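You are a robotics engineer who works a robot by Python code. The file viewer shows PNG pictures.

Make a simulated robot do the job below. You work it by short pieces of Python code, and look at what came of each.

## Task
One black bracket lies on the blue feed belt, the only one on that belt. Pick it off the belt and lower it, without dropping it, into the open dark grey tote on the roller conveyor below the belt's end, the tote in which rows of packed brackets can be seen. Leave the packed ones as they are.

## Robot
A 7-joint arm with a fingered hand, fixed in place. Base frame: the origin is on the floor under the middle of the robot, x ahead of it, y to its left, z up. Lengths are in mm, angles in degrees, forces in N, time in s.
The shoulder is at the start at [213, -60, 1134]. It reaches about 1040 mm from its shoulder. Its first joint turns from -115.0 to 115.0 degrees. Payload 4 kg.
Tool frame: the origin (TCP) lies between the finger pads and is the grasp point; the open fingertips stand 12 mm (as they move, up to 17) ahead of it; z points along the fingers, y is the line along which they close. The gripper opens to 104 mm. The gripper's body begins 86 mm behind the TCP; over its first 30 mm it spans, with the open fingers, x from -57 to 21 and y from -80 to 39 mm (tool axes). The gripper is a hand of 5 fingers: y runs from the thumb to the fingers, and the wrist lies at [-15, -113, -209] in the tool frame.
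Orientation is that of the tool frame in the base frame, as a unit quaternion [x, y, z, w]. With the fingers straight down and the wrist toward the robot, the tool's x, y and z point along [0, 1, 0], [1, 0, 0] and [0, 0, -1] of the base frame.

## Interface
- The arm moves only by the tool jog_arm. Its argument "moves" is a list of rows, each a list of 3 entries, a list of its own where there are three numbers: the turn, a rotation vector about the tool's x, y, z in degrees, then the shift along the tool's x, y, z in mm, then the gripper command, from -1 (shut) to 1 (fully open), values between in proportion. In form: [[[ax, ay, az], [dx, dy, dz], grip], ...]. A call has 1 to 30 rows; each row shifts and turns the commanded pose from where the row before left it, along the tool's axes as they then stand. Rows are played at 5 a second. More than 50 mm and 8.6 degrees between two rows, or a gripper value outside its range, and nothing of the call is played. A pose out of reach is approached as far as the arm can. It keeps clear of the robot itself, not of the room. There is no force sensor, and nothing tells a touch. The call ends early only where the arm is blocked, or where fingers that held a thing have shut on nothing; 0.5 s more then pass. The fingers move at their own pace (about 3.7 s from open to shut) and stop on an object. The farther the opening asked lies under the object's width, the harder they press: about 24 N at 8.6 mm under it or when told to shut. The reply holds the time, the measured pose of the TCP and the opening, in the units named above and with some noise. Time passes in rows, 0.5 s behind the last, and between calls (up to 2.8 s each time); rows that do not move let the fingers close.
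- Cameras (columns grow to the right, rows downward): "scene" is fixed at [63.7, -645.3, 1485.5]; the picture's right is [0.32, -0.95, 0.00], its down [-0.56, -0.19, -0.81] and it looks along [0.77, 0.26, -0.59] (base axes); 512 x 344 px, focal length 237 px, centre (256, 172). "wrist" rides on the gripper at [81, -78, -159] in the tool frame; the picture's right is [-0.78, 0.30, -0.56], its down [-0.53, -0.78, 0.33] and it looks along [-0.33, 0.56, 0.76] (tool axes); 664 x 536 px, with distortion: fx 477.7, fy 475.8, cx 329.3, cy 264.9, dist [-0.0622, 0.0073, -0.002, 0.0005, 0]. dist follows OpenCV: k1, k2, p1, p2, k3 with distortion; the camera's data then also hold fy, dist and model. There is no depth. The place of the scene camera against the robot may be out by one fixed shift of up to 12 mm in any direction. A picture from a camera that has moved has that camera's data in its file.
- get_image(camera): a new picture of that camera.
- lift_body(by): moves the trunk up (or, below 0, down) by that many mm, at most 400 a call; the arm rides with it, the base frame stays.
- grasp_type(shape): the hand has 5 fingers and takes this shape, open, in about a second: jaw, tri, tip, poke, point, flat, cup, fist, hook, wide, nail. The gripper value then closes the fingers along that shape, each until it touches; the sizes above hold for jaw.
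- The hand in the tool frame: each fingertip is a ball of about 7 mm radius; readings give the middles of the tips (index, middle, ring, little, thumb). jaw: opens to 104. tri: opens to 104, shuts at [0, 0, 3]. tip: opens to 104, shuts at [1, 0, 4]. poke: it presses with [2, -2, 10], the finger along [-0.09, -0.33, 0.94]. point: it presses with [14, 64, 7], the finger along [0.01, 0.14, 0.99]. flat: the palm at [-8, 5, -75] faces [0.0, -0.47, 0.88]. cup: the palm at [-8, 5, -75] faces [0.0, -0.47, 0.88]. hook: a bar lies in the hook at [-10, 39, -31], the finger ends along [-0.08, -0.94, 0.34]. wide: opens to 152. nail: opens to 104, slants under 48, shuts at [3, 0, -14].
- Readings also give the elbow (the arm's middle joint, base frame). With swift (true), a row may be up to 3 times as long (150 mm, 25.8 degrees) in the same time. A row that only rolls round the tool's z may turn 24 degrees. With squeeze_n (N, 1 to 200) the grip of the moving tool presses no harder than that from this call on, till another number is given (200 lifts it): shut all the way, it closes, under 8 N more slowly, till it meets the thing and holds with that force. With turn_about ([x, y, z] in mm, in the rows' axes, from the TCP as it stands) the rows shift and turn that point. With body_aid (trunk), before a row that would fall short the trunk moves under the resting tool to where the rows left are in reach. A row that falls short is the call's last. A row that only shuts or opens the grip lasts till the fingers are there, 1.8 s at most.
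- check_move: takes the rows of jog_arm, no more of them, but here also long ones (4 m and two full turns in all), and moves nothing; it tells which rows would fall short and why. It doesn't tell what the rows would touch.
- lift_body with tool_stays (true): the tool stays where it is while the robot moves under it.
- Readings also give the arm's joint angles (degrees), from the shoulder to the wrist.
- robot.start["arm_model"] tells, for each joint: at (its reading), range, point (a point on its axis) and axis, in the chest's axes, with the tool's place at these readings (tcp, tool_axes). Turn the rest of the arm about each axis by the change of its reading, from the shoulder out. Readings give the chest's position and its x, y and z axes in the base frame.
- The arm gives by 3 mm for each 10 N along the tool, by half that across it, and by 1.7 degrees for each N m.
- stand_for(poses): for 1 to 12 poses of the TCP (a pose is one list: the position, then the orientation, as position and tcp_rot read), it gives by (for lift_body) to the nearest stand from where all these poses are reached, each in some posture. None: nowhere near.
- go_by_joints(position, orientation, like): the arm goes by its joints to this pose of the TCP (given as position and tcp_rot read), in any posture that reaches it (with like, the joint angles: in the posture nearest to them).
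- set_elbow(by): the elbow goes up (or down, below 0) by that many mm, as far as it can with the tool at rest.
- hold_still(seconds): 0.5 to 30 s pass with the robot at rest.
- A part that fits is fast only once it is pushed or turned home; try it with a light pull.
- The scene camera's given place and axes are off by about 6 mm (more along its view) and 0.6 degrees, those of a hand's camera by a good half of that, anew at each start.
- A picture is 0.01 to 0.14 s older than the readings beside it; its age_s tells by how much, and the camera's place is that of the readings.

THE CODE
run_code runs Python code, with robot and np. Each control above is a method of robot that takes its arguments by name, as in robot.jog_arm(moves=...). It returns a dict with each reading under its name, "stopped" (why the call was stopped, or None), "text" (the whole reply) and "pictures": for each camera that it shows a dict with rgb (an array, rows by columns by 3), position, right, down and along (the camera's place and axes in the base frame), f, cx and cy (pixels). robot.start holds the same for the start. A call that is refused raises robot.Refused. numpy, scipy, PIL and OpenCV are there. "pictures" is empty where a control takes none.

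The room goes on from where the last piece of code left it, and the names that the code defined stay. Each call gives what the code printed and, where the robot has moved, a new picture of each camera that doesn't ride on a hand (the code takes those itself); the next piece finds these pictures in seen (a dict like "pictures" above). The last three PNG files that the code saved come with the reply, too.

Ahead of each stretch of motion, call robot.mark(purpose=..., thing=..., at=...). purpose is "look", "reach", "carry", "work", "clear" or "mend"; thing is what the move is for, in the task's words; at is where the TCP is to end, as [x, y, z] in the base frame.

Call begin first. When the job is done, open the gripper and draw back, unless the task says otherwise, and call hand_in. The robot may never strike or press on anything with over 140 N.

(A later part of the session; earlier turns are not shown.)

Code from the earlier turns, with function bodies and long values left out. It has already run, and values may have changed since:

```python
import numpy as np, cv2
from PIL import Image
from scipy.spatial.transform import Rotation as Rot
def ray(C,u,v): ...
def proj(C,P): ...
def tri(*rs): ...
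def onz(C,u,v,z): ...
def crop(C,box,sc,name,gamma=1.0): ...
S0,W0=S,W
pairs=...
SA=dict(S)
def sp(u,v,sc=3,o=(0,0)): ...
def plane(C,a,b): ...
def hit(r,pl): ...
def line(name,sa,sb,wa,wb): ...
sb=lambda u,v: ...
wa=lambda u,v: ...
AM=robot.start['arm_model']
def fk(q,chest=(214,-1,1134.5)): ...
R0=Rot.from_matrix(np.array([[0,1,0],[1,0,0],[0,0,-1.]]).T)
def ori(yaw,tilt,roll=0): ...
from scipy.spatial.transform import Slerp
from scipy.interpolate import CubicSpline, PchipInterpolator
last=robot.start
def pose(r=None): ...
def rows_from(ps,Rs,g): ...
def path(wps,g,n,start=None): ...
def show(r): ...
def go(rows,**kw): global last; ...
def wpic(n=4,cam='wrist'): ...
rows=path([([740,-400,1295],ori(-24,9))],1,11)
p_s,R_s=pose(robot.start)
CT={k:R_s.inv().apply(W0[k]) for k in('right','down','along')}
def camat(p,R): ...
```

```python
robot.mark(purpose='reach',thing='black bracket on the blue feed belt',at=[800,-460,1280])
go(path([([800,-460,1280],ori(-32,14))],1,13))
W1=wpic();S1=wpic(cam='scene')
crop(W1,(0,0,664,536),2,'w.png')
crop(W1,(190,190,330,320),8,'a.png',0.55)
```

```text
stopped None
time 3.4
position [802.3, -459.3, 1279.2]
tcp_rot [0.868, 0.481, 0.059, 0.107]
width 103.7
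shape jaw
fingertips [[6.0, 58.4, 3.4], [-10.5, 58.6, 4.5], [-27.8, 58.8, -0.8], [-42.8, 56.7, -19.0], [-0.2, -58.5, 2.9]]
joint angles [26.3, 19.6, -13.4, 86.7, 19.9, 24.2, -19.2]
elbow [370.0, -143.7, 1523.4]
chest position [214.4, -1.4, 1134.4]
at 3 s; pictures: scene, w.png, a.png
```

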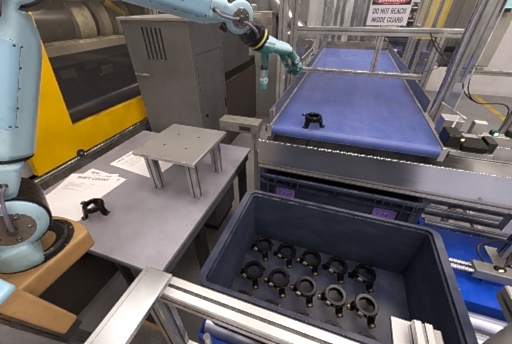

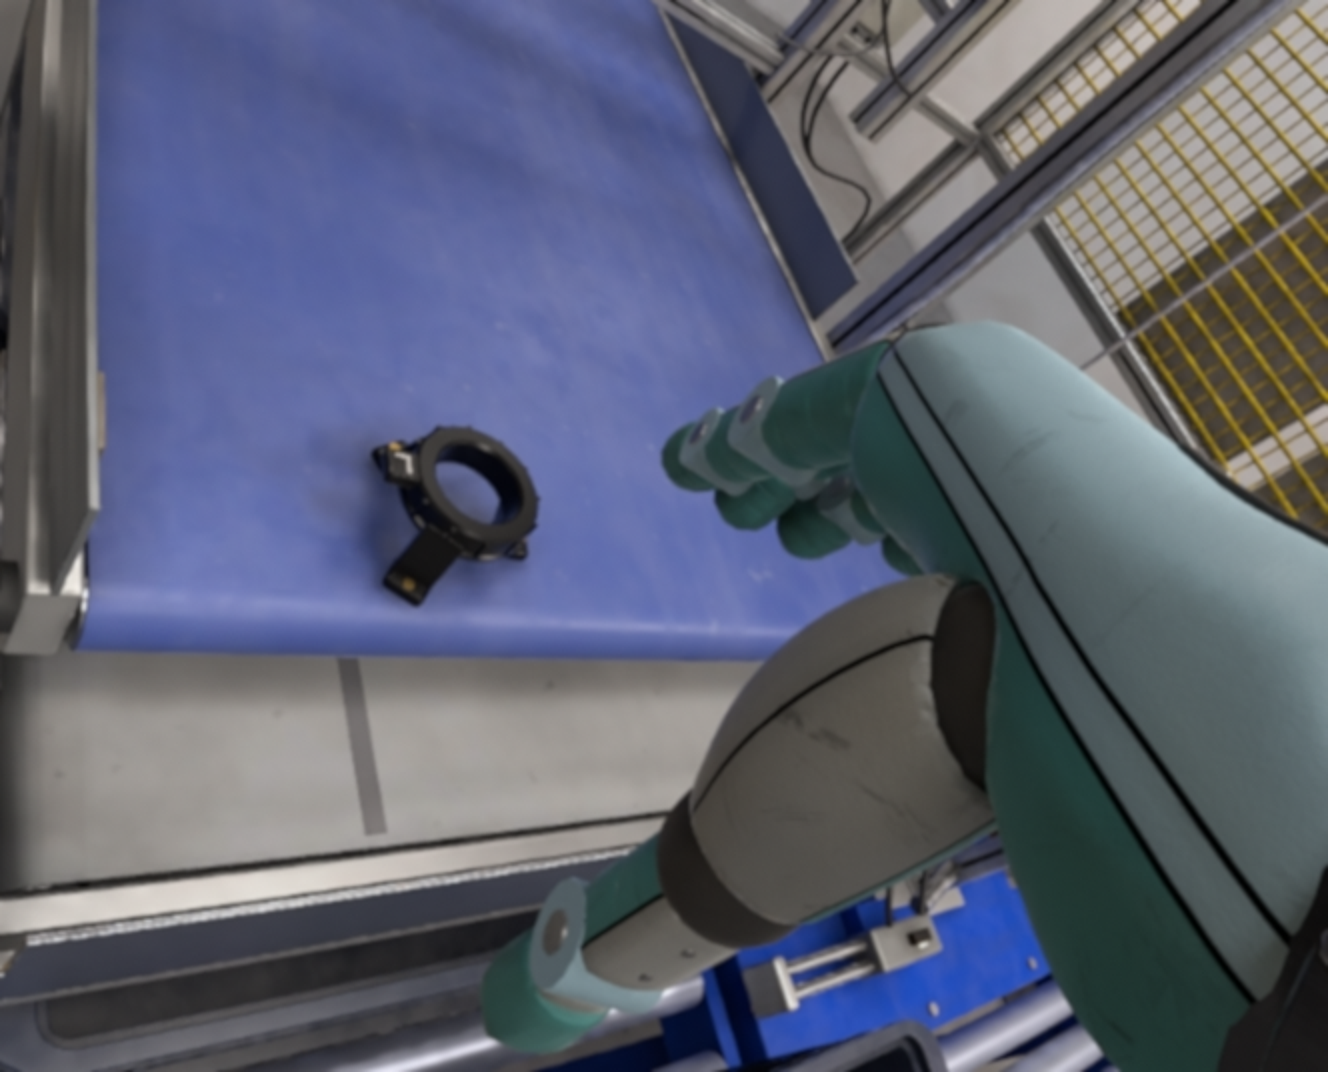

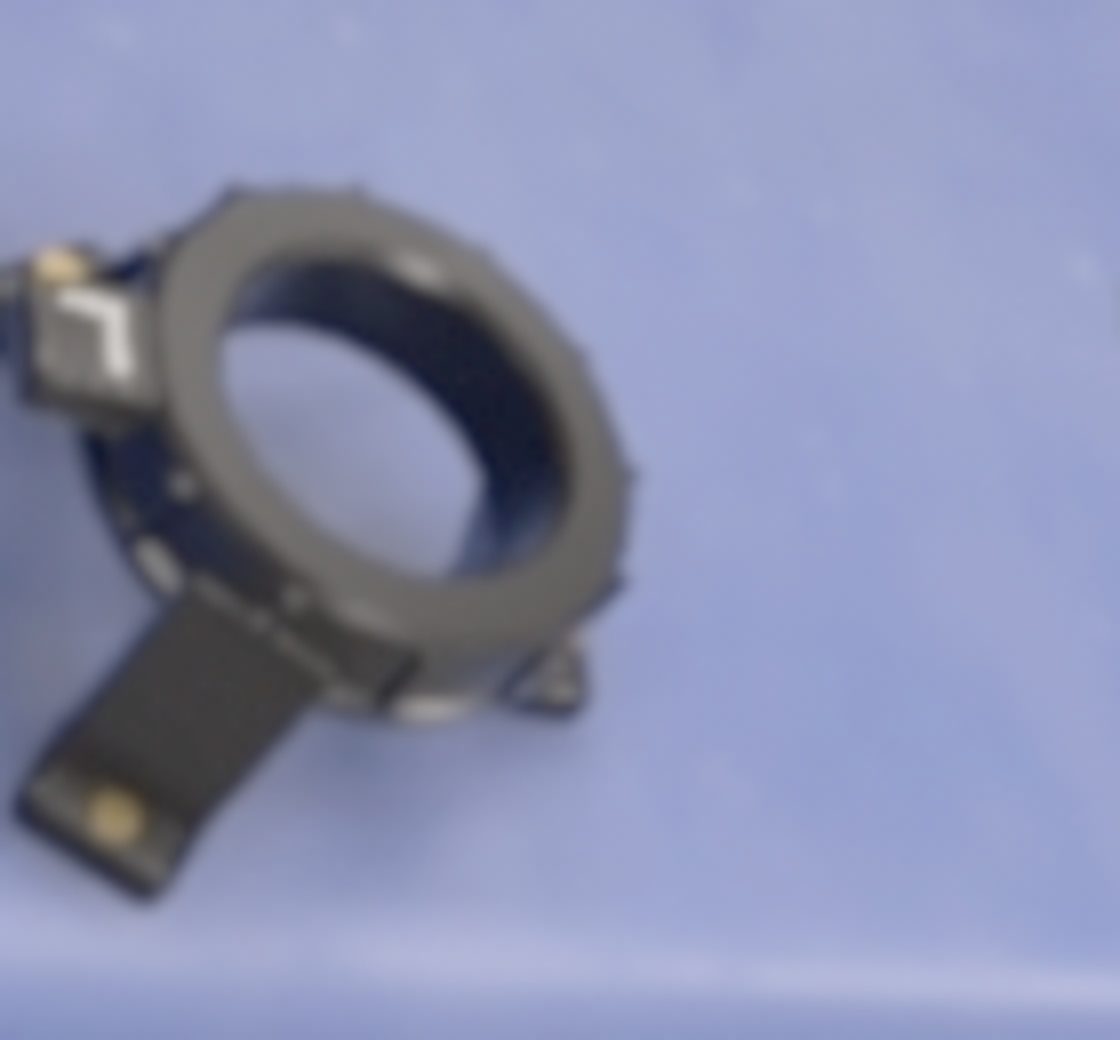

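```python
r1=last
def tips(r):
    p,R=pose(r);return R.apply(np.array(r['fingertips']))+p
def overlay(C,box,sc,name,pts=None,rad=None,gamma=0.8,lines=None):
    im=C['rgb'][box[1]:box[3],box[0]:box[2]]
    im=(255*(im/255.)**gamma).astype(np.uint8)
    im=np.array(Image.fromarray(im).resize((im.shape[1]*sc,im.shape[0]*sc),Image.BICUBIC))
    f=lambda P:((proj(C,P)-box[:2]+.5)*sc-.5)
    if pts is not None:
        for P,uv in zip(pts,f(pts)):
            r=3 if rad is None else int(rad*C['f']*sc/((P-C['position'])@C['along']))
            cv2.circle(im,tuple(int(x) for x in uv),r,(255,0,0),1)
    for L in lines or []:
        cv2.polylines(im,[f(L).round().astype(np.int32)],False,(0,255,0),1)
    if name: Image.fromarray(im).save(name)
    return im
overlay(W1,(220,170,500,536),3,'w.png',tips(r1),7)
a=overlay(SA,(125,45,195,105),11,None,tips(robot.start),7)
b=overlay(S1,(245,35,315,95),11,None,tips(r1),7)
Image.fromarray(np.hstack([a,b])).save('a.png')
a1=lambda u,v: sp(u,v,8,(190,190)); sa=lambda u,v: sp(u,v,12,(260,85))
print('ring c',tri(ray(W1,*a1(392,420)),ray(S0,*sa(640,365))))
print('foot1',tri(ray(W1,*a1(115,817)),ray(S0,*sa(530,503))))
print('clip',tri(ray(W1,*a1(95,330)),ray(S0,*sa(530,347))))
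print('belt corner',tri(ray(W1,*sp(80,596,2)),ray(S0,*sa(128,480))))
pl=plane(W0,sp(975,120,2),sp(943,320,2))
print('belt left',hit(ray(W1,*sp(97,10,2)),pl),hit(ray(W1,*sp(98,360,2)),pl))
crop(W1,(170,190,290,320),9,'b.png',0.5)
```

```text
ring c (array([ 985.5, -565.1, 1110.1]), [5.6, 5.6])
foot1 (array([ 949.2, -539.7, 1074. ]), [4.2, 4.2])
clip (array([ 991.4, -527.8, 1109.8]), [5.0, 5.0])
belt corner (array([ 935.5, -405.3, 1069.8]), [3.0, 3.0])
belt left [1225.1 -399.7 1113.6] [1002.  -398.3 1121.2]
at 3 s; pictures: w.png, a.png, b.png
```

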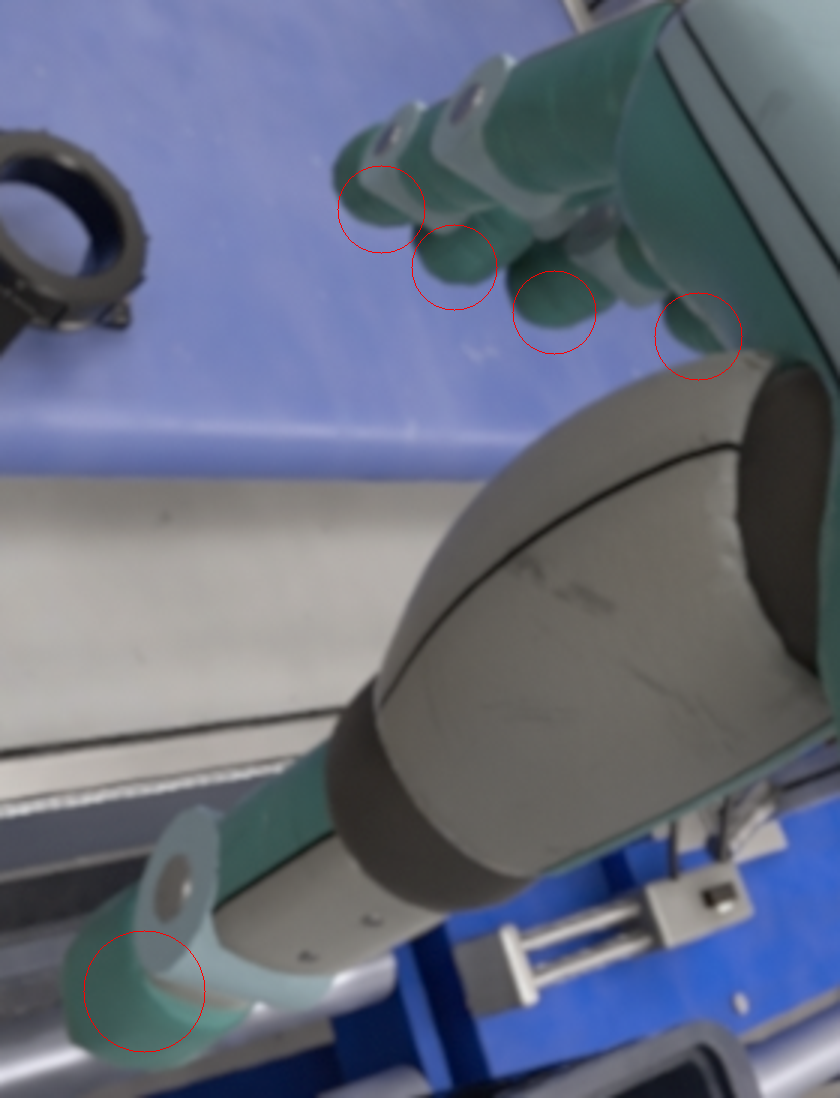

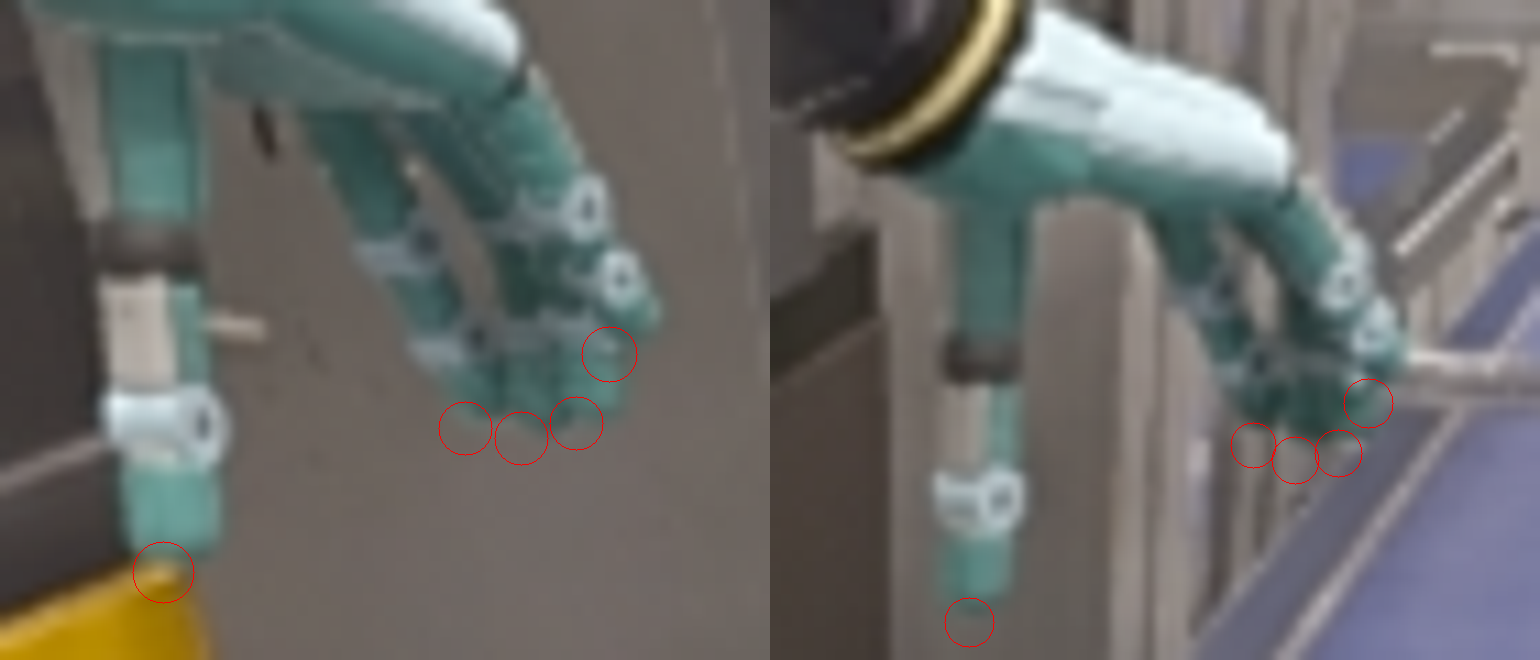

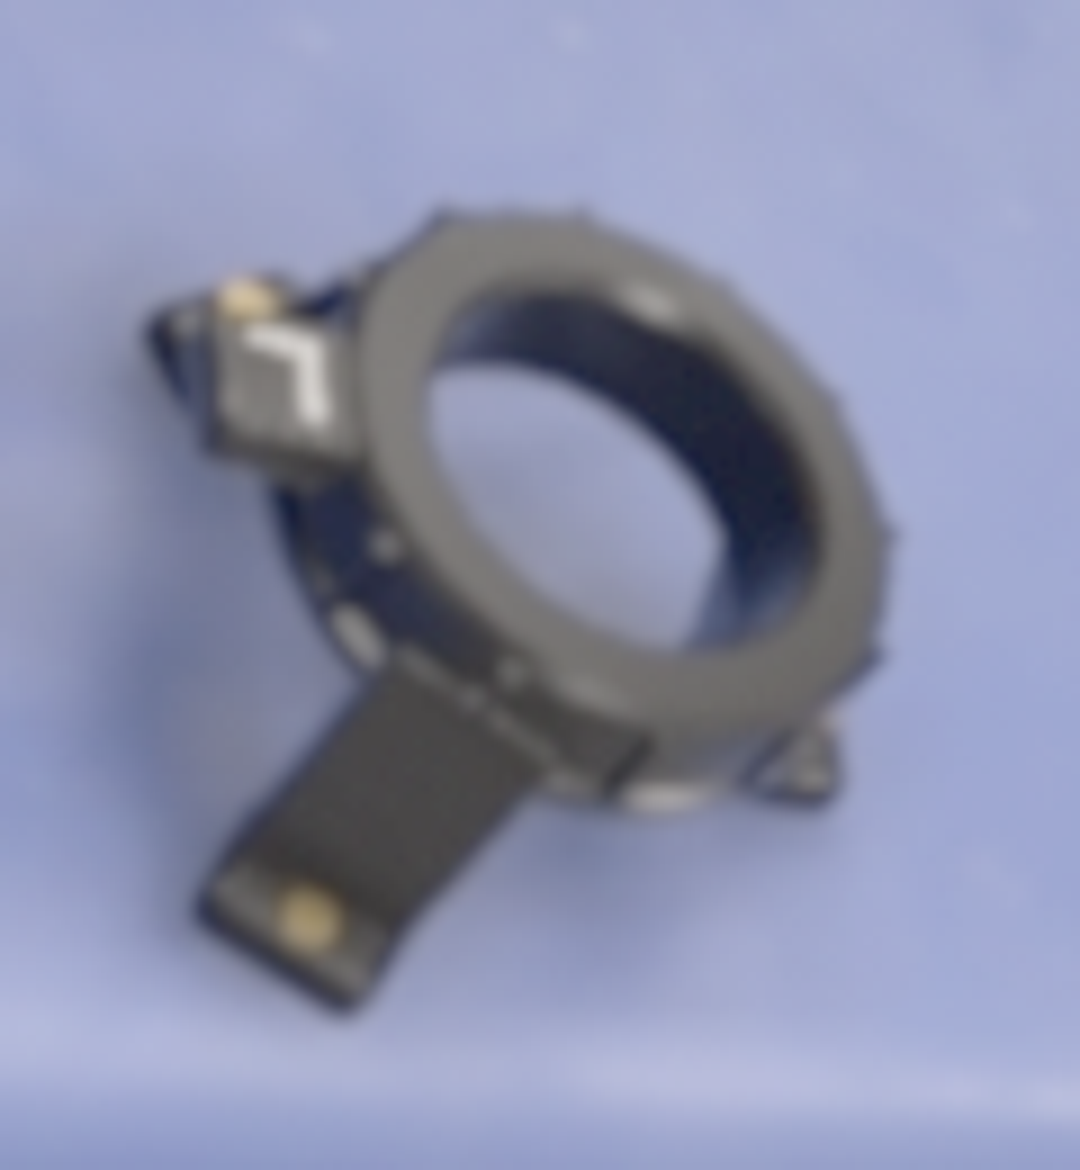

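```python
from scipy.optimize import least_squares
def adj(C,x):
    C=dict(C);B=np.array([C['right'],C['down'],C['along']]).T
    C['position']=C['position']+B@x[:3]
    B=B@Rot.from_rotvec(x[3:6],degrees=True).as_matrix()
    C['right'],C['down'],C['along']=B.T;return C
cams={'S':S0,'W0':W0,'W1':W1}
known=[]
for P,uv in zip(tips(robot.start),[(478,392),(535,400),(595,390),(630,315),(172,533)]): known.append(('S',P,sp(*uv,11,(125,45)),1.0))
for P,uv in zip(tips(r1),[(492,408),(535,420),(580,413),(612,362),(205,580)]): known.append(('S',P,sp(*uv,11,(245,35)),1.0))
for P,uv,sg in zip(tips(r1),[(377,182),(457,241),(553,285),(708,310),(135,997)],[3,3,3,4,6]): known.append(('W1',P,sp(*uv,3,(220,170)),sg))
feat={k:[('S',sp(*a)),('W0',sp(*b,2))] for k,(a,b) in pairs.items()}
feat['ringc']=[('W1',a1(392,420)),('S',sa(640,365))]
feat['foot1']=[('W1',a1(115,817)),('S',sa(530,503))]
feat['clip']=[('W1',a1(95,330)),('S',sa(530,347))]
feat['clip1']=[('S',sb(328,342)),('W0',wa(291,422))]
feat['ring2']=[('S',sb(485,350)),('W0',wa(520,425))]
feat['cyl']=[('S',sp(1497,808)),('W1',sp(922,937,2))]
def BA():
    names=list(feat);X0=[tri(*[ray(cams[c],*uv) for c,uv in feat[k]])[0] for k in names]
    def res(x):
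        cs={c:adj(C,x[:6] if c=='S' else x[6:12]) for c,C in cams.items()}
        r=[x[:3]/8,x[3:6]/0.6,x[6:9]/3,x[9:12]/0.35]
        for c,P,uv,sg in known:r.append((proj(cs[c],P)[0]-uv)/sg)
        for i,k in enumerate(names):
            for c,uv in feat[k]:r.append((proj(cs[c],x[12+3*i:15+3*i])[0]-uv)/(0.5 if c=='S' else 1.0))
        return np.concatenate(r)
    o=least_squares(res,np.r_[np.zeros(12),np.ravel(X0)],loss='soft_l1')
    print('cost',o.cost,'scene',o.x[:6].round(2),'wrist',o.x[6:12].round(2))
    cs={c:adj(C,o.x[:6] if c=='S' else o.x[6:12]) for c,C in cams.items()}
    for k in names: print(k,*tri(*[ray(cs[c],*uv) for c,uv in feat[k]]))
    return o.x[:6],o.x[6:12],cs
xs,xw,cs=BA()
b1=lambda u,v: sp(u,v,9,(170,190))
def fitc(C,uvs,z):
    P=np.array([onz(C,*uv,z)[:2] for uv in uvs])
    o=least_squares(lambda c:np.linalg.norm(P-c[:2],axis=1)-c[2],np.r_[P.mean(0),25]);return o.x.round(1),np.abs(o.fun).max().round(1)
zt=tri(*[ray(cs[c],*uv) for c,uv in feat['ringc']])[0][2]
print('outer',fitc(cs['W1'],[b1(*p) for p in [(362,380),(400,268),(520,213),(660,250),(800,380),(885,570),(830,690),(690,735),(530,665),(410,520)]],zt))
print('inner',fitc(cs['W1'],[b1(*p) for p in [(428,390),(470,305),(560,287),(720,350),(820,520),(790,620),(690,657),(560,605),(465,495)]],zt))
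zf=tri(*[ray(cs[c],*uv) for c,uv in feat['foot1']])[0][2]
print([onz(cs['W1'],*b1(*p),zf) for p in [(308,918),(245,298),(200,895),(345,1005),(150,325),(830,790)]])
```

```text
cost 62.55010636864258 scene [ 8.73 14.95  1.88  0.36 -0.93 -0.02] wrist [ 0.58  3.01  2.24 -0.14 -0.05  0.62]
hole1 [ 785.   -52.3 1034.8] [0.4, 0.4]
hole2 [ 785.5 -146.5 1033.7] [1.0, 1.0]
hole3 [ 693.3  -51.6 1033.8] [0.4, 0.4]
hole4 [ 692.  -145.7 1033.9] [0.9, 0.9]
c_far [ 863.7   26.3 1035.8] [2.3, 2.3]
c_right [ 865.8 -228.3 1033.4] [0.2, 0.2]
c_near [ 612.  -228.  1030.5] [3.2, 3.2]
sensor_box_a [ 918.8 -202.9 1085.6] [0.4, 0.4]
sensor b [ 863.7 -202.6 1086.7] [0.5, 0.5]
ringc [ 980.6 -562.8 1105.2] [0.3, 0.3]
foot1 [ 945.8 -537.7 1068.2] [0.9, 0.9]
clip [ 986.9 -525.7 1104.9] [0.4, 0.4]
clip1 [ 544.  -487.1  801.2] [17.7, 17.7]
ring2 [ 574.9 -587.3  796.9] [16.1, 16.1]
cyl [  728.6 -1232.6   768.1] [3.4, 3.4]
outer (array([ 981.1, -563.8,   30.9]), np.float64(1.7))
inner (array([ 981.5, -564.1,   22.8]), np.float64(0.8))
[array([ 946.6, -538.6, 1068.2]), array([1025.4, -546. , 1068.2]), array([ 948.5, -527. , 1068.2]), array([ 936.7, -540.7, 1068.2]), array([1019.6, -533.8, 1068.2]), array([ 967.5, -608.1, 1068.2])]
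at 3 s; pictures: none, as the robot has not moved
```

```python
feat['clip1']=[('S',sb(448,378)),('W0',wa(291,422))]
feat['ring2']=[('S',sb(607,386)),('W0',wa(520,425))]
xs,xw,cs=BA()
Sc=cs['S']
zt=tri(*[ray(cs[c],*uv) for c,uv in feat['ringc']])[0][2]
outer=[b1(*p) for p in [(362,380),(400,268),(520,213),(660,250),(800,380),(885,570),(830,690),(690,735),(530,665),(410,520)]]
inner=[b1(*p) for p in [(428,390),(470,305),(560,287),(720,350),(820,520),(790,620),(690,657),(560,605),(465,495)]]
print(fitc(cs['W1'],outer,zt),fitc(cs['W1'],inner,zt))
for dz in (12,15,18): print(dz,[round(float(np.linalg.norm(onz(cs['W1'],*b1(*p),zt-dz)[:2]-fitc(cs['W1'],inner,zt)[0][:2])),1) for p in [(440,370),(520,362),(640,425),(718,525)]])
pl=plane(cs['W0'],wa(470,270),wa(850,455));print('floor far edge',hit(ray(Sc,*sb(430,300)),pl),hit(ray(Sc,*sb(1060,468)),pl))
pl=plane(cs['W0'],wa(715,163),wa(1290,460));print('rim far outer edge',hit(ray(Sc,*sb(360,55)),pl),hit(ray(Sc,*sb(1190,235)),pl))
for z in (695,705,715):
    print(z,'corner',onz(Sc,*sb(1065,470),z),onz(Sc,*sb(1100,690),z),onz(Sc,*sb(322,275),z),onz(Sc,*sb(215,530),z))
    print('   feet',[onz(Sc,*sb(*p),z+4)[:2].tolist() for p in [(757,508),(903,550),(808,475),(911,727),(795,628)]])
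    print('   rings',[onz(Sc,*sb(*p),z+41)[:2].tolist() for p in [(368,318),(880,462),(885,620),(880,810)]])
for z in (910,925,940):
    print(z,'rim inner',[onz(Sc,*sb(*p),z)[:2].tolist() for p in [(315,72),(1195,268),(1378,815),(85,500),(930,800)]],'outer',[onz(Sc,*sb(*p),z)[:2].tolist() for p in [(280,70),(1258,295),(1435,815),(48,480)]])
```

```text
cost 6.301586502909249 scene [-2.96  6.54 -4.05 -0.41 -0.08  0.18] wrist [-0.03  3.8   5.78 -0.03  0.19 -0.14]
hole1 [ 785.7  -55.  1030.6] [0.1, 0.1]
hole2 [ 786.7 -148.8 1030.1] [0.6, 0.6]
hole3 [ 692.2  -55.2 1032.3] [0.1, 0.1]
hole4 [ 691.5 -148.4 1032.6] [0.0, 0.0]
c_far [ 867.    24.9 1028.4] [1.0, 1.0]
c_right [ 869.5 -230.4 1028.1] [0.5, 0.5]
c_near [ 611.5 -230.1 1031. ] [1.1, 1.1]
sensor_box_a [ 924.6 -204.4 1079.1] [0.1, 0.1]
sensor b [ 867.5 -204.2 1081.6] [0.2, 0.2]
ringc [ 982.5 -567.7 1101.3] [0.5, 0.5]
foot1 [ 946.5 -542.4 1064.6] [1.1, 1.1]
clip [ 988.6 -530.3 1100.8] [0.1, 0.1]
clip1 [ 571.1 -555.3  723.8] [0.4, 0.4]
ring2 [ 604.8 -666.6  720.6] [0.3, 0.3]
cyl [  729.9 -1257.7   758.6] [0.0, 0.0]
(array([ 982.9, -568.5,   31.1]), np.float64(1.5)) (array([ 983.2, -568.8,   22.9]), np.float64(0.7))
12 [21.9, 20.9, 18.8, 18.8]
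15 [22.9, 23.2, 22.1, 21.5]
18 [24.2, 25.7, 25.4, 24.4]
floor far edge [ 664.4 -518.7  684.2] [ 654.5 -977.4  701.5]
rim far outer edge [ 680.1 -450.9  917. ] [ 681.8 -982.   917.9]
695 corner [ 659.  -983.3  695. ] [ 507.8 -982.5  695. ] [ 651.8 -429.6  695. ] [ 425.7 -431.6  695. ]
   feet [[557.5, -778.2], [558.7, -871.5], [594.0, -810.8], [446.9, -871.4], [483.6, -804.9]]
   rings [[594.0, -486.9], [593.9, -848.7], [485.8, -848.6], [380.1, -843.0]]
705 corner [ 651.3 -979.   705. ] [ 502.  -978.2  705. ] [ 644.3 -432.3  705. ] [ 421.  -434.4  705. ]
   feet [[551.1, -776.5], [552.2, -868.6], [587.1, -808.7], [441.9, -868.5], [478.1, -802.8]]
   rings [[586.8, -489.0], [586.7, -846.0], [480.0, -845.9], [375.7, -840.3]]
715 corner [ 643.7 -974.7  715. ] [ 496.3 -973.9  715. ] [ 636.7 -435.   715. ] [ 416.3 -437.1  715. ]
   feet [[544.7, -774.8], [545.8, -865.7], [580.2, -806.6], [436.9, -865.6], [472.7, -800.8]]
   rings [[579.6, -491.2], [579.5, -843.2], [474.3, -843.2], [371.4, -837.7]]
910 rim inner [[659.5, -423.4], [662.6, -983.8], [368.6, -990.2], [317.9, -421.6], [315.0, -816.5]] outer [[653.5, -398.7], [652.0, -1014.2], [376.1, -1012.4], [321.3, -398.5]]
925 rim inner [[643.7, -429.2], [646.7, -974.9], [360.4, -981.2], [311.1, -427.4], [308.2, -812.0]] outer [[637.8, -405.1], [636.4, -1004.5], [367.7, -1002.7], [314.4, -404.9]]
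940 rim inner [[627.9, -435.0], [630.8, -966.0], [352.2, -972.1], [304.2, -433.3], [301.4, -807.5]] outer [[622.2, -411.6], [620.8, -994.8], [359.3, -993.1], [307.4, -411.4]]
at 3 s; pictures: none, as the robot has not moved
```

```python
for q4 in (2,10,15,20,30,40,50):
    p,R,pts=fk([0,60,0,q4,0,0,0]);print(q4,np.linalg.norm(pts[5]-pts[1]).round(1),end='; ')
print()
WR=np.array([-15,-113,-209.]);SH=np.array([213.4,-60.7,1135])
def onerow(P,R):
    p0,Ra=pose();return rows_from([p0,np.array(P,float)],[Ra,R],1)
print(ori(0,0,-28).apply(WR))
for yaw,tilt,roll in [(-22,0,-28),(-22,5,-28),(-22,5,-35),(-15,5,-30),(-15,5,-35),(-15,5,-40),(-10,5,-35),(-22,8,-30),(-22,10,-28)]:
    P=np.array([983,-568,1095.]);R=ori(yaw,tilt,roll);w_=P+R.apply(WR)-SH
    out=[]
    for x in (440,550):
        P2=np.array([x,-924,716.]);R2=ori(yaw+6,tilt,roll);w2=P2+R2.apply(WR)-SH
        out.append((x,round(np.linalg.norm(w2[:2])),round(w2[2]),robot.stand_for(poses=[P2.tolist()+R2.as_quat().tolist()])['by']))
    print((yaw,tilt,roll),'belt',np.linalg.norm(w_).round(),np.linalg.norm(w_[:2]).round(),robot.stand_for(poses=[P.tolist()+R.as_quat().tolist()])['by'],'tote',out)
    print('    ',robot.check_move(moves=onerow(P,R))['text'].split('fingertips')[0])
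```

```text
2 801.2; 10 803.9; 15 803.6; 20 801.7; 30 793.5; 40 779.3; 50 759.1; 
[-113.           84.87534273  191.57812035]
(-22, 0, -28) belt 811.0 797.0 None tote [(440, 764, -227, -200.0), (550, 792, -227, None)]
     would fall short: row 1 (row 1: the arm is stretched; short by 5.0 mm and 1.0 degrees; no clear posture reaches the last pose from here; it does with the tool turned by [-10.0, -25.0, 14.0] degrees about the base axes; with body_aid the robot looks for a place from which the rows are in reach)

(-22, 5, -28) belt 793.0 780.0 None tote [(440, 757, -238, -200.0), (550, 782, -238, None)]
     every row is in reach

(-22, 5, -35) belt 790.0 779.0 None tote [(440, 737, -250, -200.0), (550, 764, -250, -200.0)]
     every row is in reach

(-15, 5, -30) belt 784.0 772.0 None tote [(440, 761, -241, -200.0), (550, 785, -241, None)]
     every row is in reach

(-15, 5, -35) belt 779.0 769.0 None tote [(440, 746, -250, -200.0), (550, 771, -250, -200.0)]
     every row is in reach

(-15, 5, -40) belt 775.0 766.0 None tote [(440, 732, -260, -200.0), (550, 758, -260, -200.0)]
     every row is in reach

(-10, 5, -35) belt 774.0 763.0 None tote [(440, 755, -250, -200.0), (550, 778, -250, None)]
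     every row is in reach

(-22, 8, -30) belt 782.0 771.0 None tote [(440, 747, -248, -200.0), (550, 772, -248, -200.0)]
     every row is in reach

(-22, 10, -28) belt 776.0 765.0 None tote [(440, 750, -250, -200.0), (550, 774, -250, -300.0)]
     every row is in reach
at 3 s; pictures: scene
```

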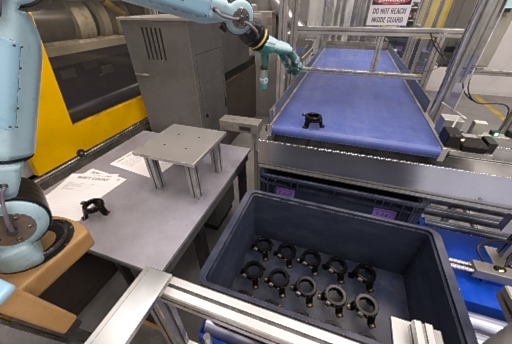

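```python
crop(S1,(60,240,280,344),7,'a.png',1.2)
crop(S1,(330,260,512,344),8,'b.png',1.3)
crop(S1,(0,0,320,344),4,'c.png',1.0)
```

```text
at 3 s; pictures: a.png, b.png, c.png
```

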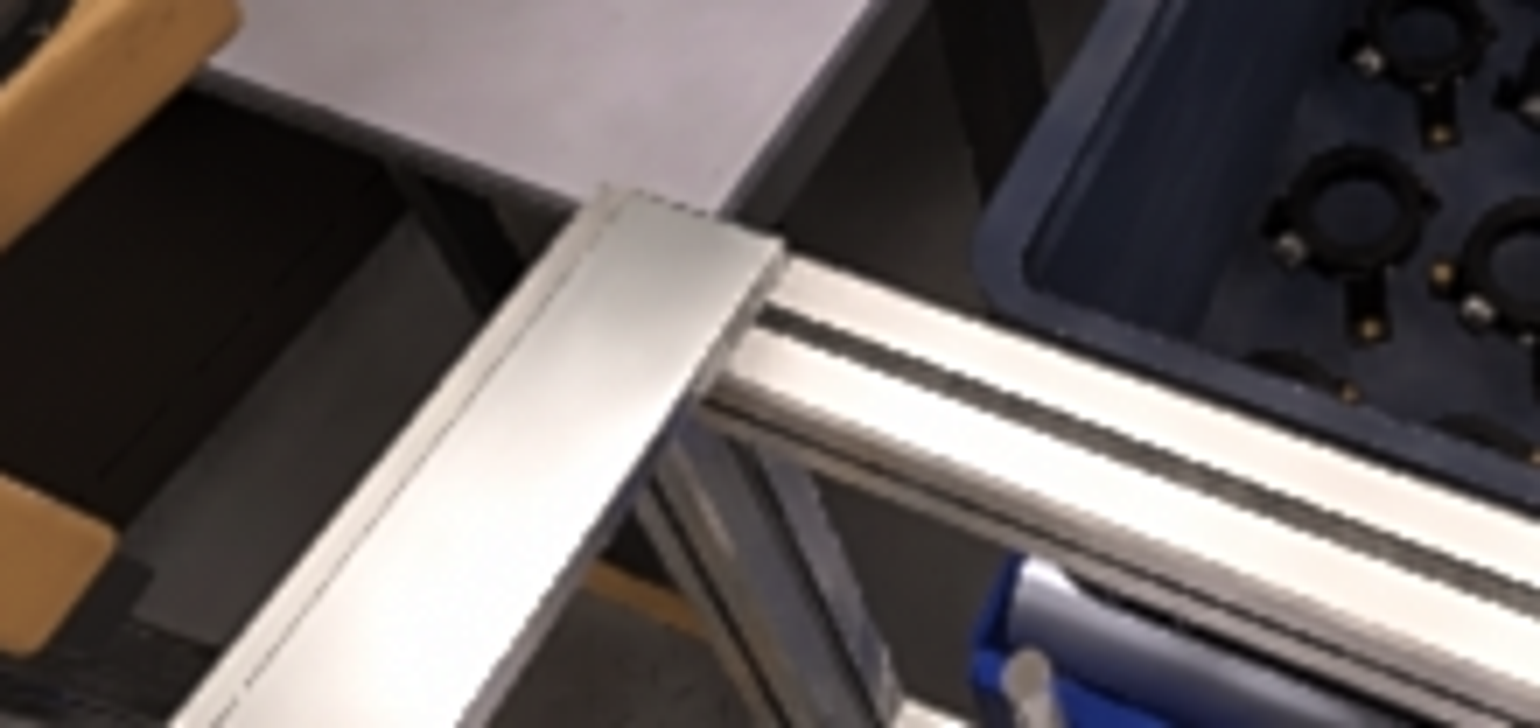

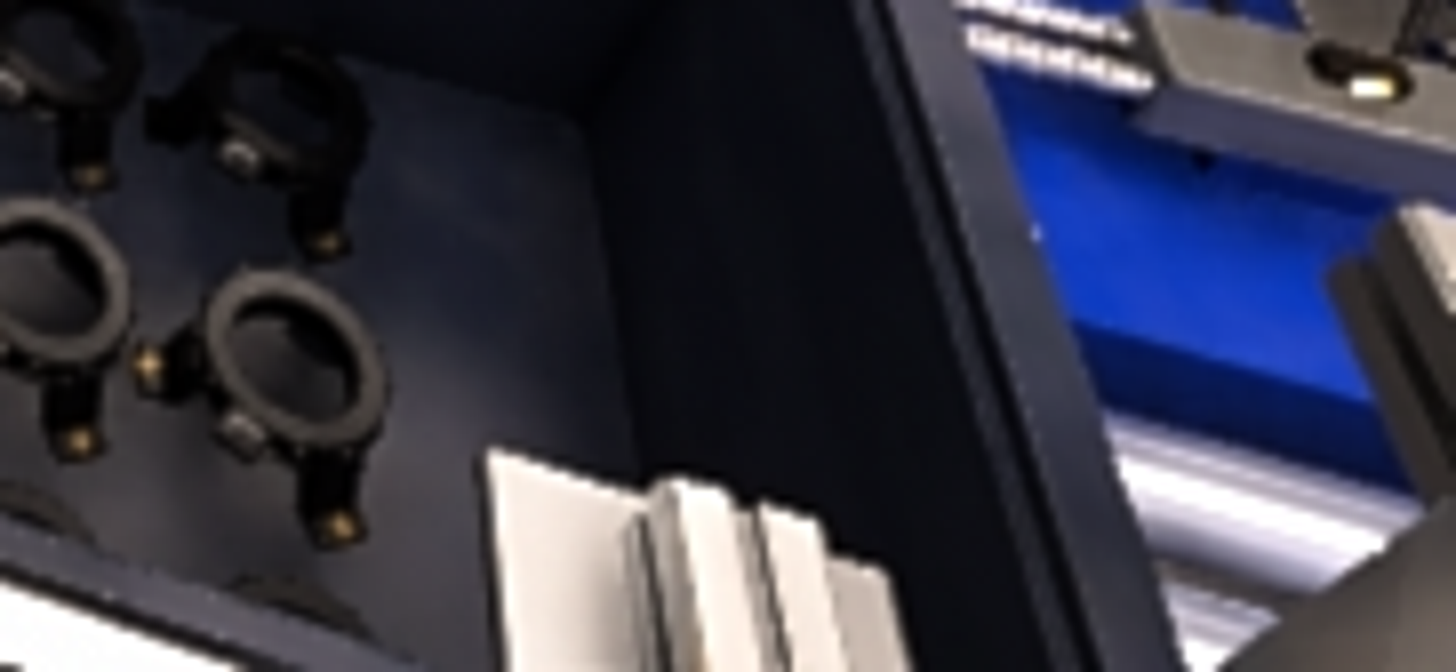

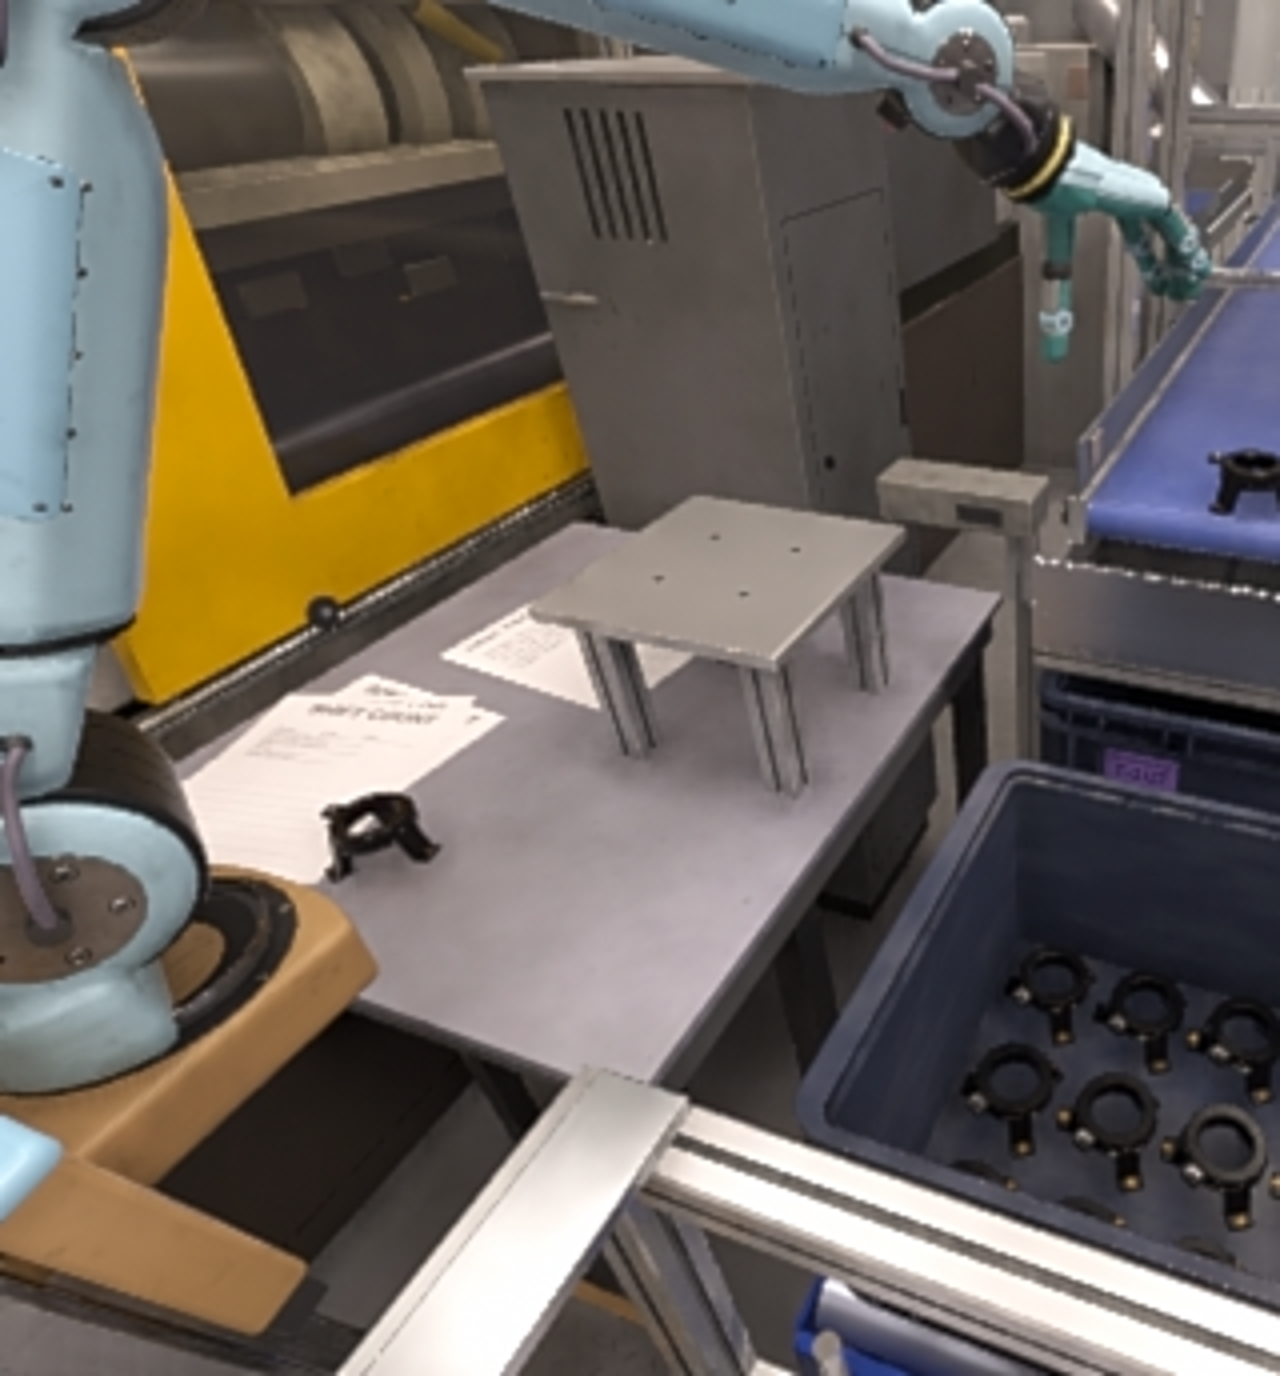

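```python
ra=lambda u,v: sp(u,v,7,(60,240)); rb=lambda u,v: sp(u,v,8,(330,260))
for z in (930,960,1000,1050,1100):
    print(z,'yrail',[onz(Sc,*ra(*p),z)[:2].tolist() for p in [(790,253),(1535,513),(725,372),(1535,690)]],'xrail',[onz(Sc,*ra(*p),z)[:2].tolist() for p in [(603,183),(783,240),(170,725),(460,725)]])
    print('    right',[onz(Sc,*rb(*p),z)[:2].tolist() for p in [(488,450),(668,478),(815,518),(888,570)]])
print('belt guard post width',[onz(Sc,*sp(*p),1060) for p in [(1287,358),(1312,368)]])
def ik(P,R,q0,cz=1134.5):
    rng=np.array(AM['range'])
    def res(q):
        p,Rm,pts=fk(q,np.array([214,-1,cz]))
        n=np.cross(pts[5]-pts[1],[0,0,1]);n/=np.linalg.norm(n)
        return np.r_[p-P,5*(Rot.from_matrix(Rm).inv()*R).as_rotvec(degrees=True),0.02*((pts[3]-pts[1])@n)]
    lo=rng[:,0].copy();lo[3]=13
    o=least_squares(res,q0,bounds=(lo,rng[:,1]));return o.x,np.linalg.norm(o.fun[:6]),fk(o.x,np.array([214,-1,cz]))[2]
for (yaw,tilt,roll) in [(-16,5,-35),(-16,8,-35),(-22,8,-30),(-30,8,-30),(-100,8,22)]:
  for x in (520,560,600):
    for cz in (1134,1084):
        q,e,pts=ik(np.array([x,-924,716.]),ori(yaw,tilt,roll),[70,80,0,50,0,30,0],cz)
        print((yaw,tilt,roll),x,cz,q.round(),round(e,1),'elbow',pts[3].round(),'wrist',pts[5].round())
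```

```text
930 yrail [[290.5, -344.6], [292.1, -614.7], [247.8, -348.9], [245.9, -626.6]] xrail [[291.6, -263.7], [293.9, -339.4], [112.6, -261.6], [139.2, -339.8]]
    right [[363.7, -843.6], [371.6, -888.1], [373.3, -922.7], [365.6, -937.6]]
960 yrail [[277.8, -360.9], [279.3, -616.3], [237.4, -365.0], [235.6, -627.5]] xrail [[278.8, -284.4], [281.0, -356.0], [109.5, -282.5], [134.7, -356.3]]
    right [[347.0, -832.8], [354.5, -874.9], [356.1, -907.7], [348.8, -921.7]]
1000 yrail [[260.8, -382.6], [262.2, -618.5], [223.5, -386.4], [221.9, -628.9]] xrail [[261.8, -312.0], [263.8, -378.1], [105.4, -310.2], [128.6, -378.4]]
    right [[324.7, -818.4], [331.6, -857.3], [333.1, -887.5], [326.4, -900.5]]
1050 yrail [[239.6, -409.8], [240.8, -621.2], [206.2, -413.2], [204.7, -630.5]] xrail [[240.5, -346.4], [242.2, -405.7], [100.3, -344.9], [121.1, -406.0]]
    right [[296.9, -800.4], [303.1, -835.3], [304.4, -862.4], [298.4, -874.0]]
1100 yrail [[218.4, -437.0], [219.5, -623.9], [188.8, -440.0], [187.5, -632.2]] xrail [[219.1, -380.9], [220.7, -433.3], [95.2, -379.5], [113.6, -433.6]]
    right [[269.1, -782.5], [274.5, -813.3], [275.7, -837.2], [270.4, -847.5]]
belt guard post width [array([ 1196.9, -1035.9,  1060. ]), array([ 1169.7, -1060.9,  1060. ])]
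(-16, 5, -35) 520 1134 [  74.   95.   -0.   29. -106.  -19.   48.] 0.0 elbow [ 331. -463. 1060.] wrist [ 426. -785.  885.]
(-16, 5, -35) 520 1084 [  74.   86.   -0.   39.   79.   18. -139.] 0.0 elbow [ 333. -469. 1072.] wrist [ 426. -785.  885.]
(-16, 5, -35) 560 1134 [  74.  113.  147.   13. -122.   28.  -80.] 2.3 elbow [ 344. -443.  998.] wrist [ 465. -782.  886.]
(-16, 5, -35) 560 1084 [  71.   90.   -0.   31.   65.   17. -122.] 0.0 elbow [ 353. -461. 1044.] wrist [ 466. -785.  885.]
(-16, 5, -35) 600 1134 [  73.  112.  125.   13. -106.   24.  -72.] 14.8 elbow [ 361. -437. 1000.] wrist [ 501. -769.  887.]
(-16, 5, -35) 600 1084 [  71.  110.  147.   13. -128.   31.  -72.] 2.0 elbow [ 365. -443.  975.] wrist [ 505. -783.  885.]
(-16, 8, -35) 520 1134 [ 74.  94.  -0.  31. -95. -20.  37.] 0.0 elbow [ 328. -465. 1062.] wrist [ 418. -783.  878.]
(-16, 8, -35) 520 1084 [ 74.  86.  -0.  41. -90. -20.  32.] 0.0 elbow [ 329. -470. 1073.] wrist [ 418. -783.  878.]
(-16, 8, -35) 560 1134 [  71.  102.   -0.   13. -120.  -21.   66.] 0.0 elbow [ 343. -445. 1004.] wrist [ 458. -783.  878.]
(-16, 8, -35) 560 1084 [  71.   89.   -0.   33.   79.   18. -135.] 0.0 elbow [ 349. -463. 1049.] wrist [ 458. -782.  878.]
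(-16, 8, -35) 600 1134 [  73.  112.  130.   13. -105.   23.  -77.] 12.2 elbow [ 358. -437.  996.] wrist [ 494. -770.  880.]
(-16, 8, -35) 600 1084 [  69.   96.   -0.   18.   54.   19. -107.] 0.0 elbow [ 366. -449.  997.] wrist [ 498. -783.  878.]
(-22, 8, -30) 520 1134 [  74.   95.   -0.   27.   70.   18. -121.] 0.0 elbow [ 331. -462. 1056.] wrist [ 426. -787.  887.]
(-22, 8, -30) 520 1084 [  74.   87.   -0.   38.   77.   18. -128.] 0.0 elbow [ 333. -469. 1069.] wrist [ 426. -787.  887.]
(-22, 8, -30) 560 1134 [  74.  113.  147.   13. -123.   28.  -71.] 3.6 elbow [ 343. -443.  999.] wrist [ 465. -783.  887.]
(-22, 8, -30) 560 1084 [  71.   90.   -0.   30.   61.   17. -110.] 0.0 elbow [ 352. -461. 1041.] wrist [ 466. -787.  887.]
(-22, 8, -30) 600 1134 [  73.  111.  123.   13. -106.   24.  -62.] 16.0 elbow [ 361. -437. 1001.] wrist [ 500. -770.  888.]
(-22, 8, -30) 600 1084 [  72.  109.  146.   13. -128.   30.  -63.] 3.3 elbow [ 365. -444.  976.] wrist [ 505. -784.  887.]
(-30, 8, -30) 520 1134 [  72.   93.   -0.   32.   76.   10. -122.] 0.0 elbow [ 344. -461. 1071.] wrist [ 446. -775.  887.]
(-30, 8, -30) 520 1084 [  72.   85.   -0.   41.   85.   10. -130.] 0.0 elbow [ 345. -466. 1079.] wrist [ 446. -775.  887.]
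(-30, 8, -30) 560 1134 [ 69. 101.   0.  14.  32.  14. -75.] 0.0 elbow [ 359. -442. 1012.] wrist [ 486. -775.  887.]
(-30, 8, -30) 560 1084 [ 69.  89.  -0.  33.  54.   9. -98.] 0.0 elbow [ 365. -458. 1052.] wrist [ 486. -775.  887.]
(-30, 8, -30) 600 1134 [  72.  110.  110.   13. -115.   21.  -37.] 13.3 elbow [ 371. -433. 1002.] wrist [ 520. -762.  888.]
(-30, 8, -30) 600 1084 [ 68.  98.  12.  13.   1.  17. -55.] 0.5 elbow [ 378. -441.  985.] wrist [ 526. -775.  887.]
(-100, 8, 22) 520 1134 [ 71.  93.  -0.  33. -40.   6.  73.] 0.0 elbow [ 348. -460. 1074.] wrist [ 453. -772.  887.]
(-100, 8, 22) 520 1084 [ 71.  85.  -0.  42. -49.   6.  82.] 0.0 elbow [ 350. -464. 1081.] wrist [ 453. -772.  887.]
(-100, 8, 22) 560 1134 [ 69. 100.   0.  17. -25.  15.  59.] 0.0 elbow [ 364. -443. 1021.] wrist [ 493. -772.  887.]
(-100, 8, 22) 560 1084 [ 69.  89.  -0.  34. -37.  11.  71.] 0.0 elbow [ 369. -456. 1054.] wrist [ 493. -772.  887.]
(-100, 8, 22) 600 1134 [  72.  108.   90.   13. -125.   27.   70.] 13.0 elbow [ 375. -432. 1004.] wrist [ 527. -758.  888.]
(-100, 8, 22) 600 1084 [ 66.  98.   5.  13. -30.  22.  60.] 0.2 elbow [ 383. -438.  985.] wrist [ 533. -771.  887.]
at 3 s; pictures: none, as the robot has not moved
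```

```python
print('side guard top corner',tri(ray(Sc,*sa(122,298)),ray(cs['W1'],*sp(95,510,2))))
RG=ori(-14,2,-37)
PG=np.array([983,-567,1099.])
print('cam at grasp',PG+RG.apply([81,-78,-159]),'wrist',PG+RG.apply(WR))
PRE=np.array([972,-548,1152.])
rows=path([(PRE,RG)],0.7,14)
print(np.round([[np.linalg.norm(r[0]),np.linalg.norm(r[1])] for r in rows],1).max(0))
rows2=path([(PG,RG)],0.7,6,start=(PRE,RG))
print(robot.check_move(moves=rows+rows2)['text'])
print(ik(PG,RG,last['joint angles']))
crop(SA,(50,0,200,100),9,'a.png',0.6)
```

```text
side guard top corner (array([ 932.9, -400.9, 1122.4]), [0.6, 0.6])
cam at grasp [ 943.51270937 -391.86689306 1174.4662092 ] wrist [ 894.99614375 -427.77454197 1270.89122468]
[ 4.1 23.3]
every row is in reach
fingertips at the last pose, as now bent (base frame): [[1038.0, -578.0, 1097.0], [1035.0, -592.0, 1106.0], [1032.0, -602.0, 1119.0], [1029.0, -602.0, 1144.0], [924.0, -554.0, 1097.0]]
(array([ 2.83069162e+01,  6.30982410e+01,  7.77804732e-03,  3.61054013e+01,
       -3.22887235e+01,  3.57009130e+01, -7.76668268e+00]), np.float64(3.45492204643017e-13), array([[ 213.4       ,  -60.7       , 1035.        ],
       [ 213.39836102,  -60.70307553, 1134.99999994],
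       [ 313.28606113, -114.46293511, 1192.6396119 ],
       [ 562.15790439, -248.49863237, 1291.37444612],
       [ 672.33009238, -307.76133157, 1311.79922215],
       [ 894.5695562 , -427.49138664, 1271.07742654],
       [ 928.82551479, -470.69672277, 1227.88624421]]))
at 3 s; pictures: scene, a.png
```

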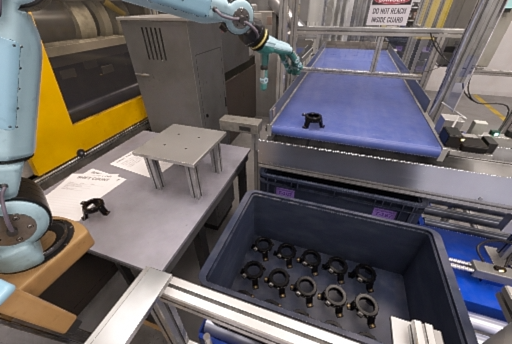

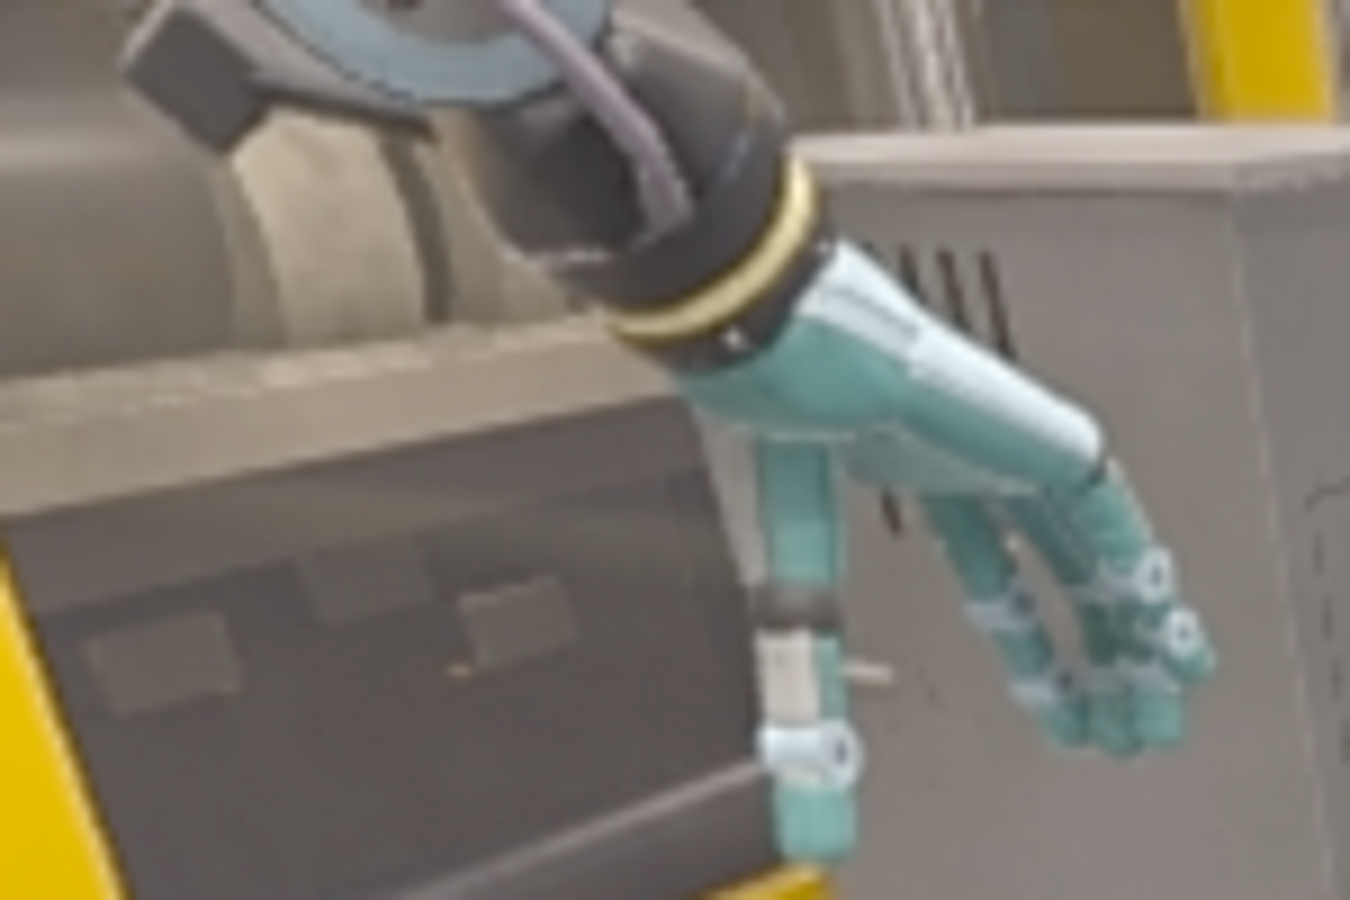

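```python
robot.mark(purpose='reach',thing='black bracket on the blue feed belt',at=PRE.tolist())
last=robot.grasp_type(shape='tri');print(last['text'])
go(path([(PRE,RG)],0.7,13))
r2=last
W2=wpic();S2=wpic(cam='scene')
def circ(c,r,z):
    t=np.linspace(0,2*np.pi,60);return np.c_[c[0]+r*np.cos(t),c[1]+r*np.sin(t),np.full(60,z)]
overlay(adj(W2,xw),(0,0,664,536),2,'w.png',tips(r2),7,lines=[circ((983,-568.6),31,1101.3),circ((983,-568.6),22.9,1101.3)])
overlay(adj(S2,xs),(250,50,360,150),10,'a.png',tips(r2),7)
```

```text
time: 4.2
position: [802.2, -459.3, 1279.0]
tcp_rot: [0.868, 0.481, 0.059, 0.107]
width: 102.1
shape: tri
fingertips: [[8.2, 58.5, 3.2], [-8.7, 59.0, 3.8], [-25.2, -6.8, -53.9], [-36.5, -9.3, -55.6], [-0.2, -58.5, 2.9]]
joint angles: [26.3, 19.6, -13.4, 86.7, 19.9, 24.2, -19.2]
elbow: [369.2, -146.9, 1521.5]
trunk travel left (down, up): [-669.0, 241.0]
chest position: [214.4, -1.4, 1134.4]
chest axes: [[1.0, 0.0, -0.0009], [0.0, 1.0, 0.0007], [0.0009, -0.0007, 1.0]]
stopped None
time 8.4
position [970.7, -549.0, 1153.3]
tcp_rot [0.75, 0.58, -0.242, 0.207]
width 87.8
shape tri
fingertips [[9.3, 51.0, 3.9], [-7.9, 50.6, 4.6], [-25.0, -6.8, -55.4], [-36.2, -6.9, -60.9], [0.0, -52.0, 3.4]]
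joint angles [19.2, 58.1, -25.4, 40.7, -0.8, 35.7, -21.3]
elbow [565.1, -203.6, 1328.4]
chest position [214.0, -1.0, 1134.3]
at 8 s; pictures: scene, w.png, a.png
```

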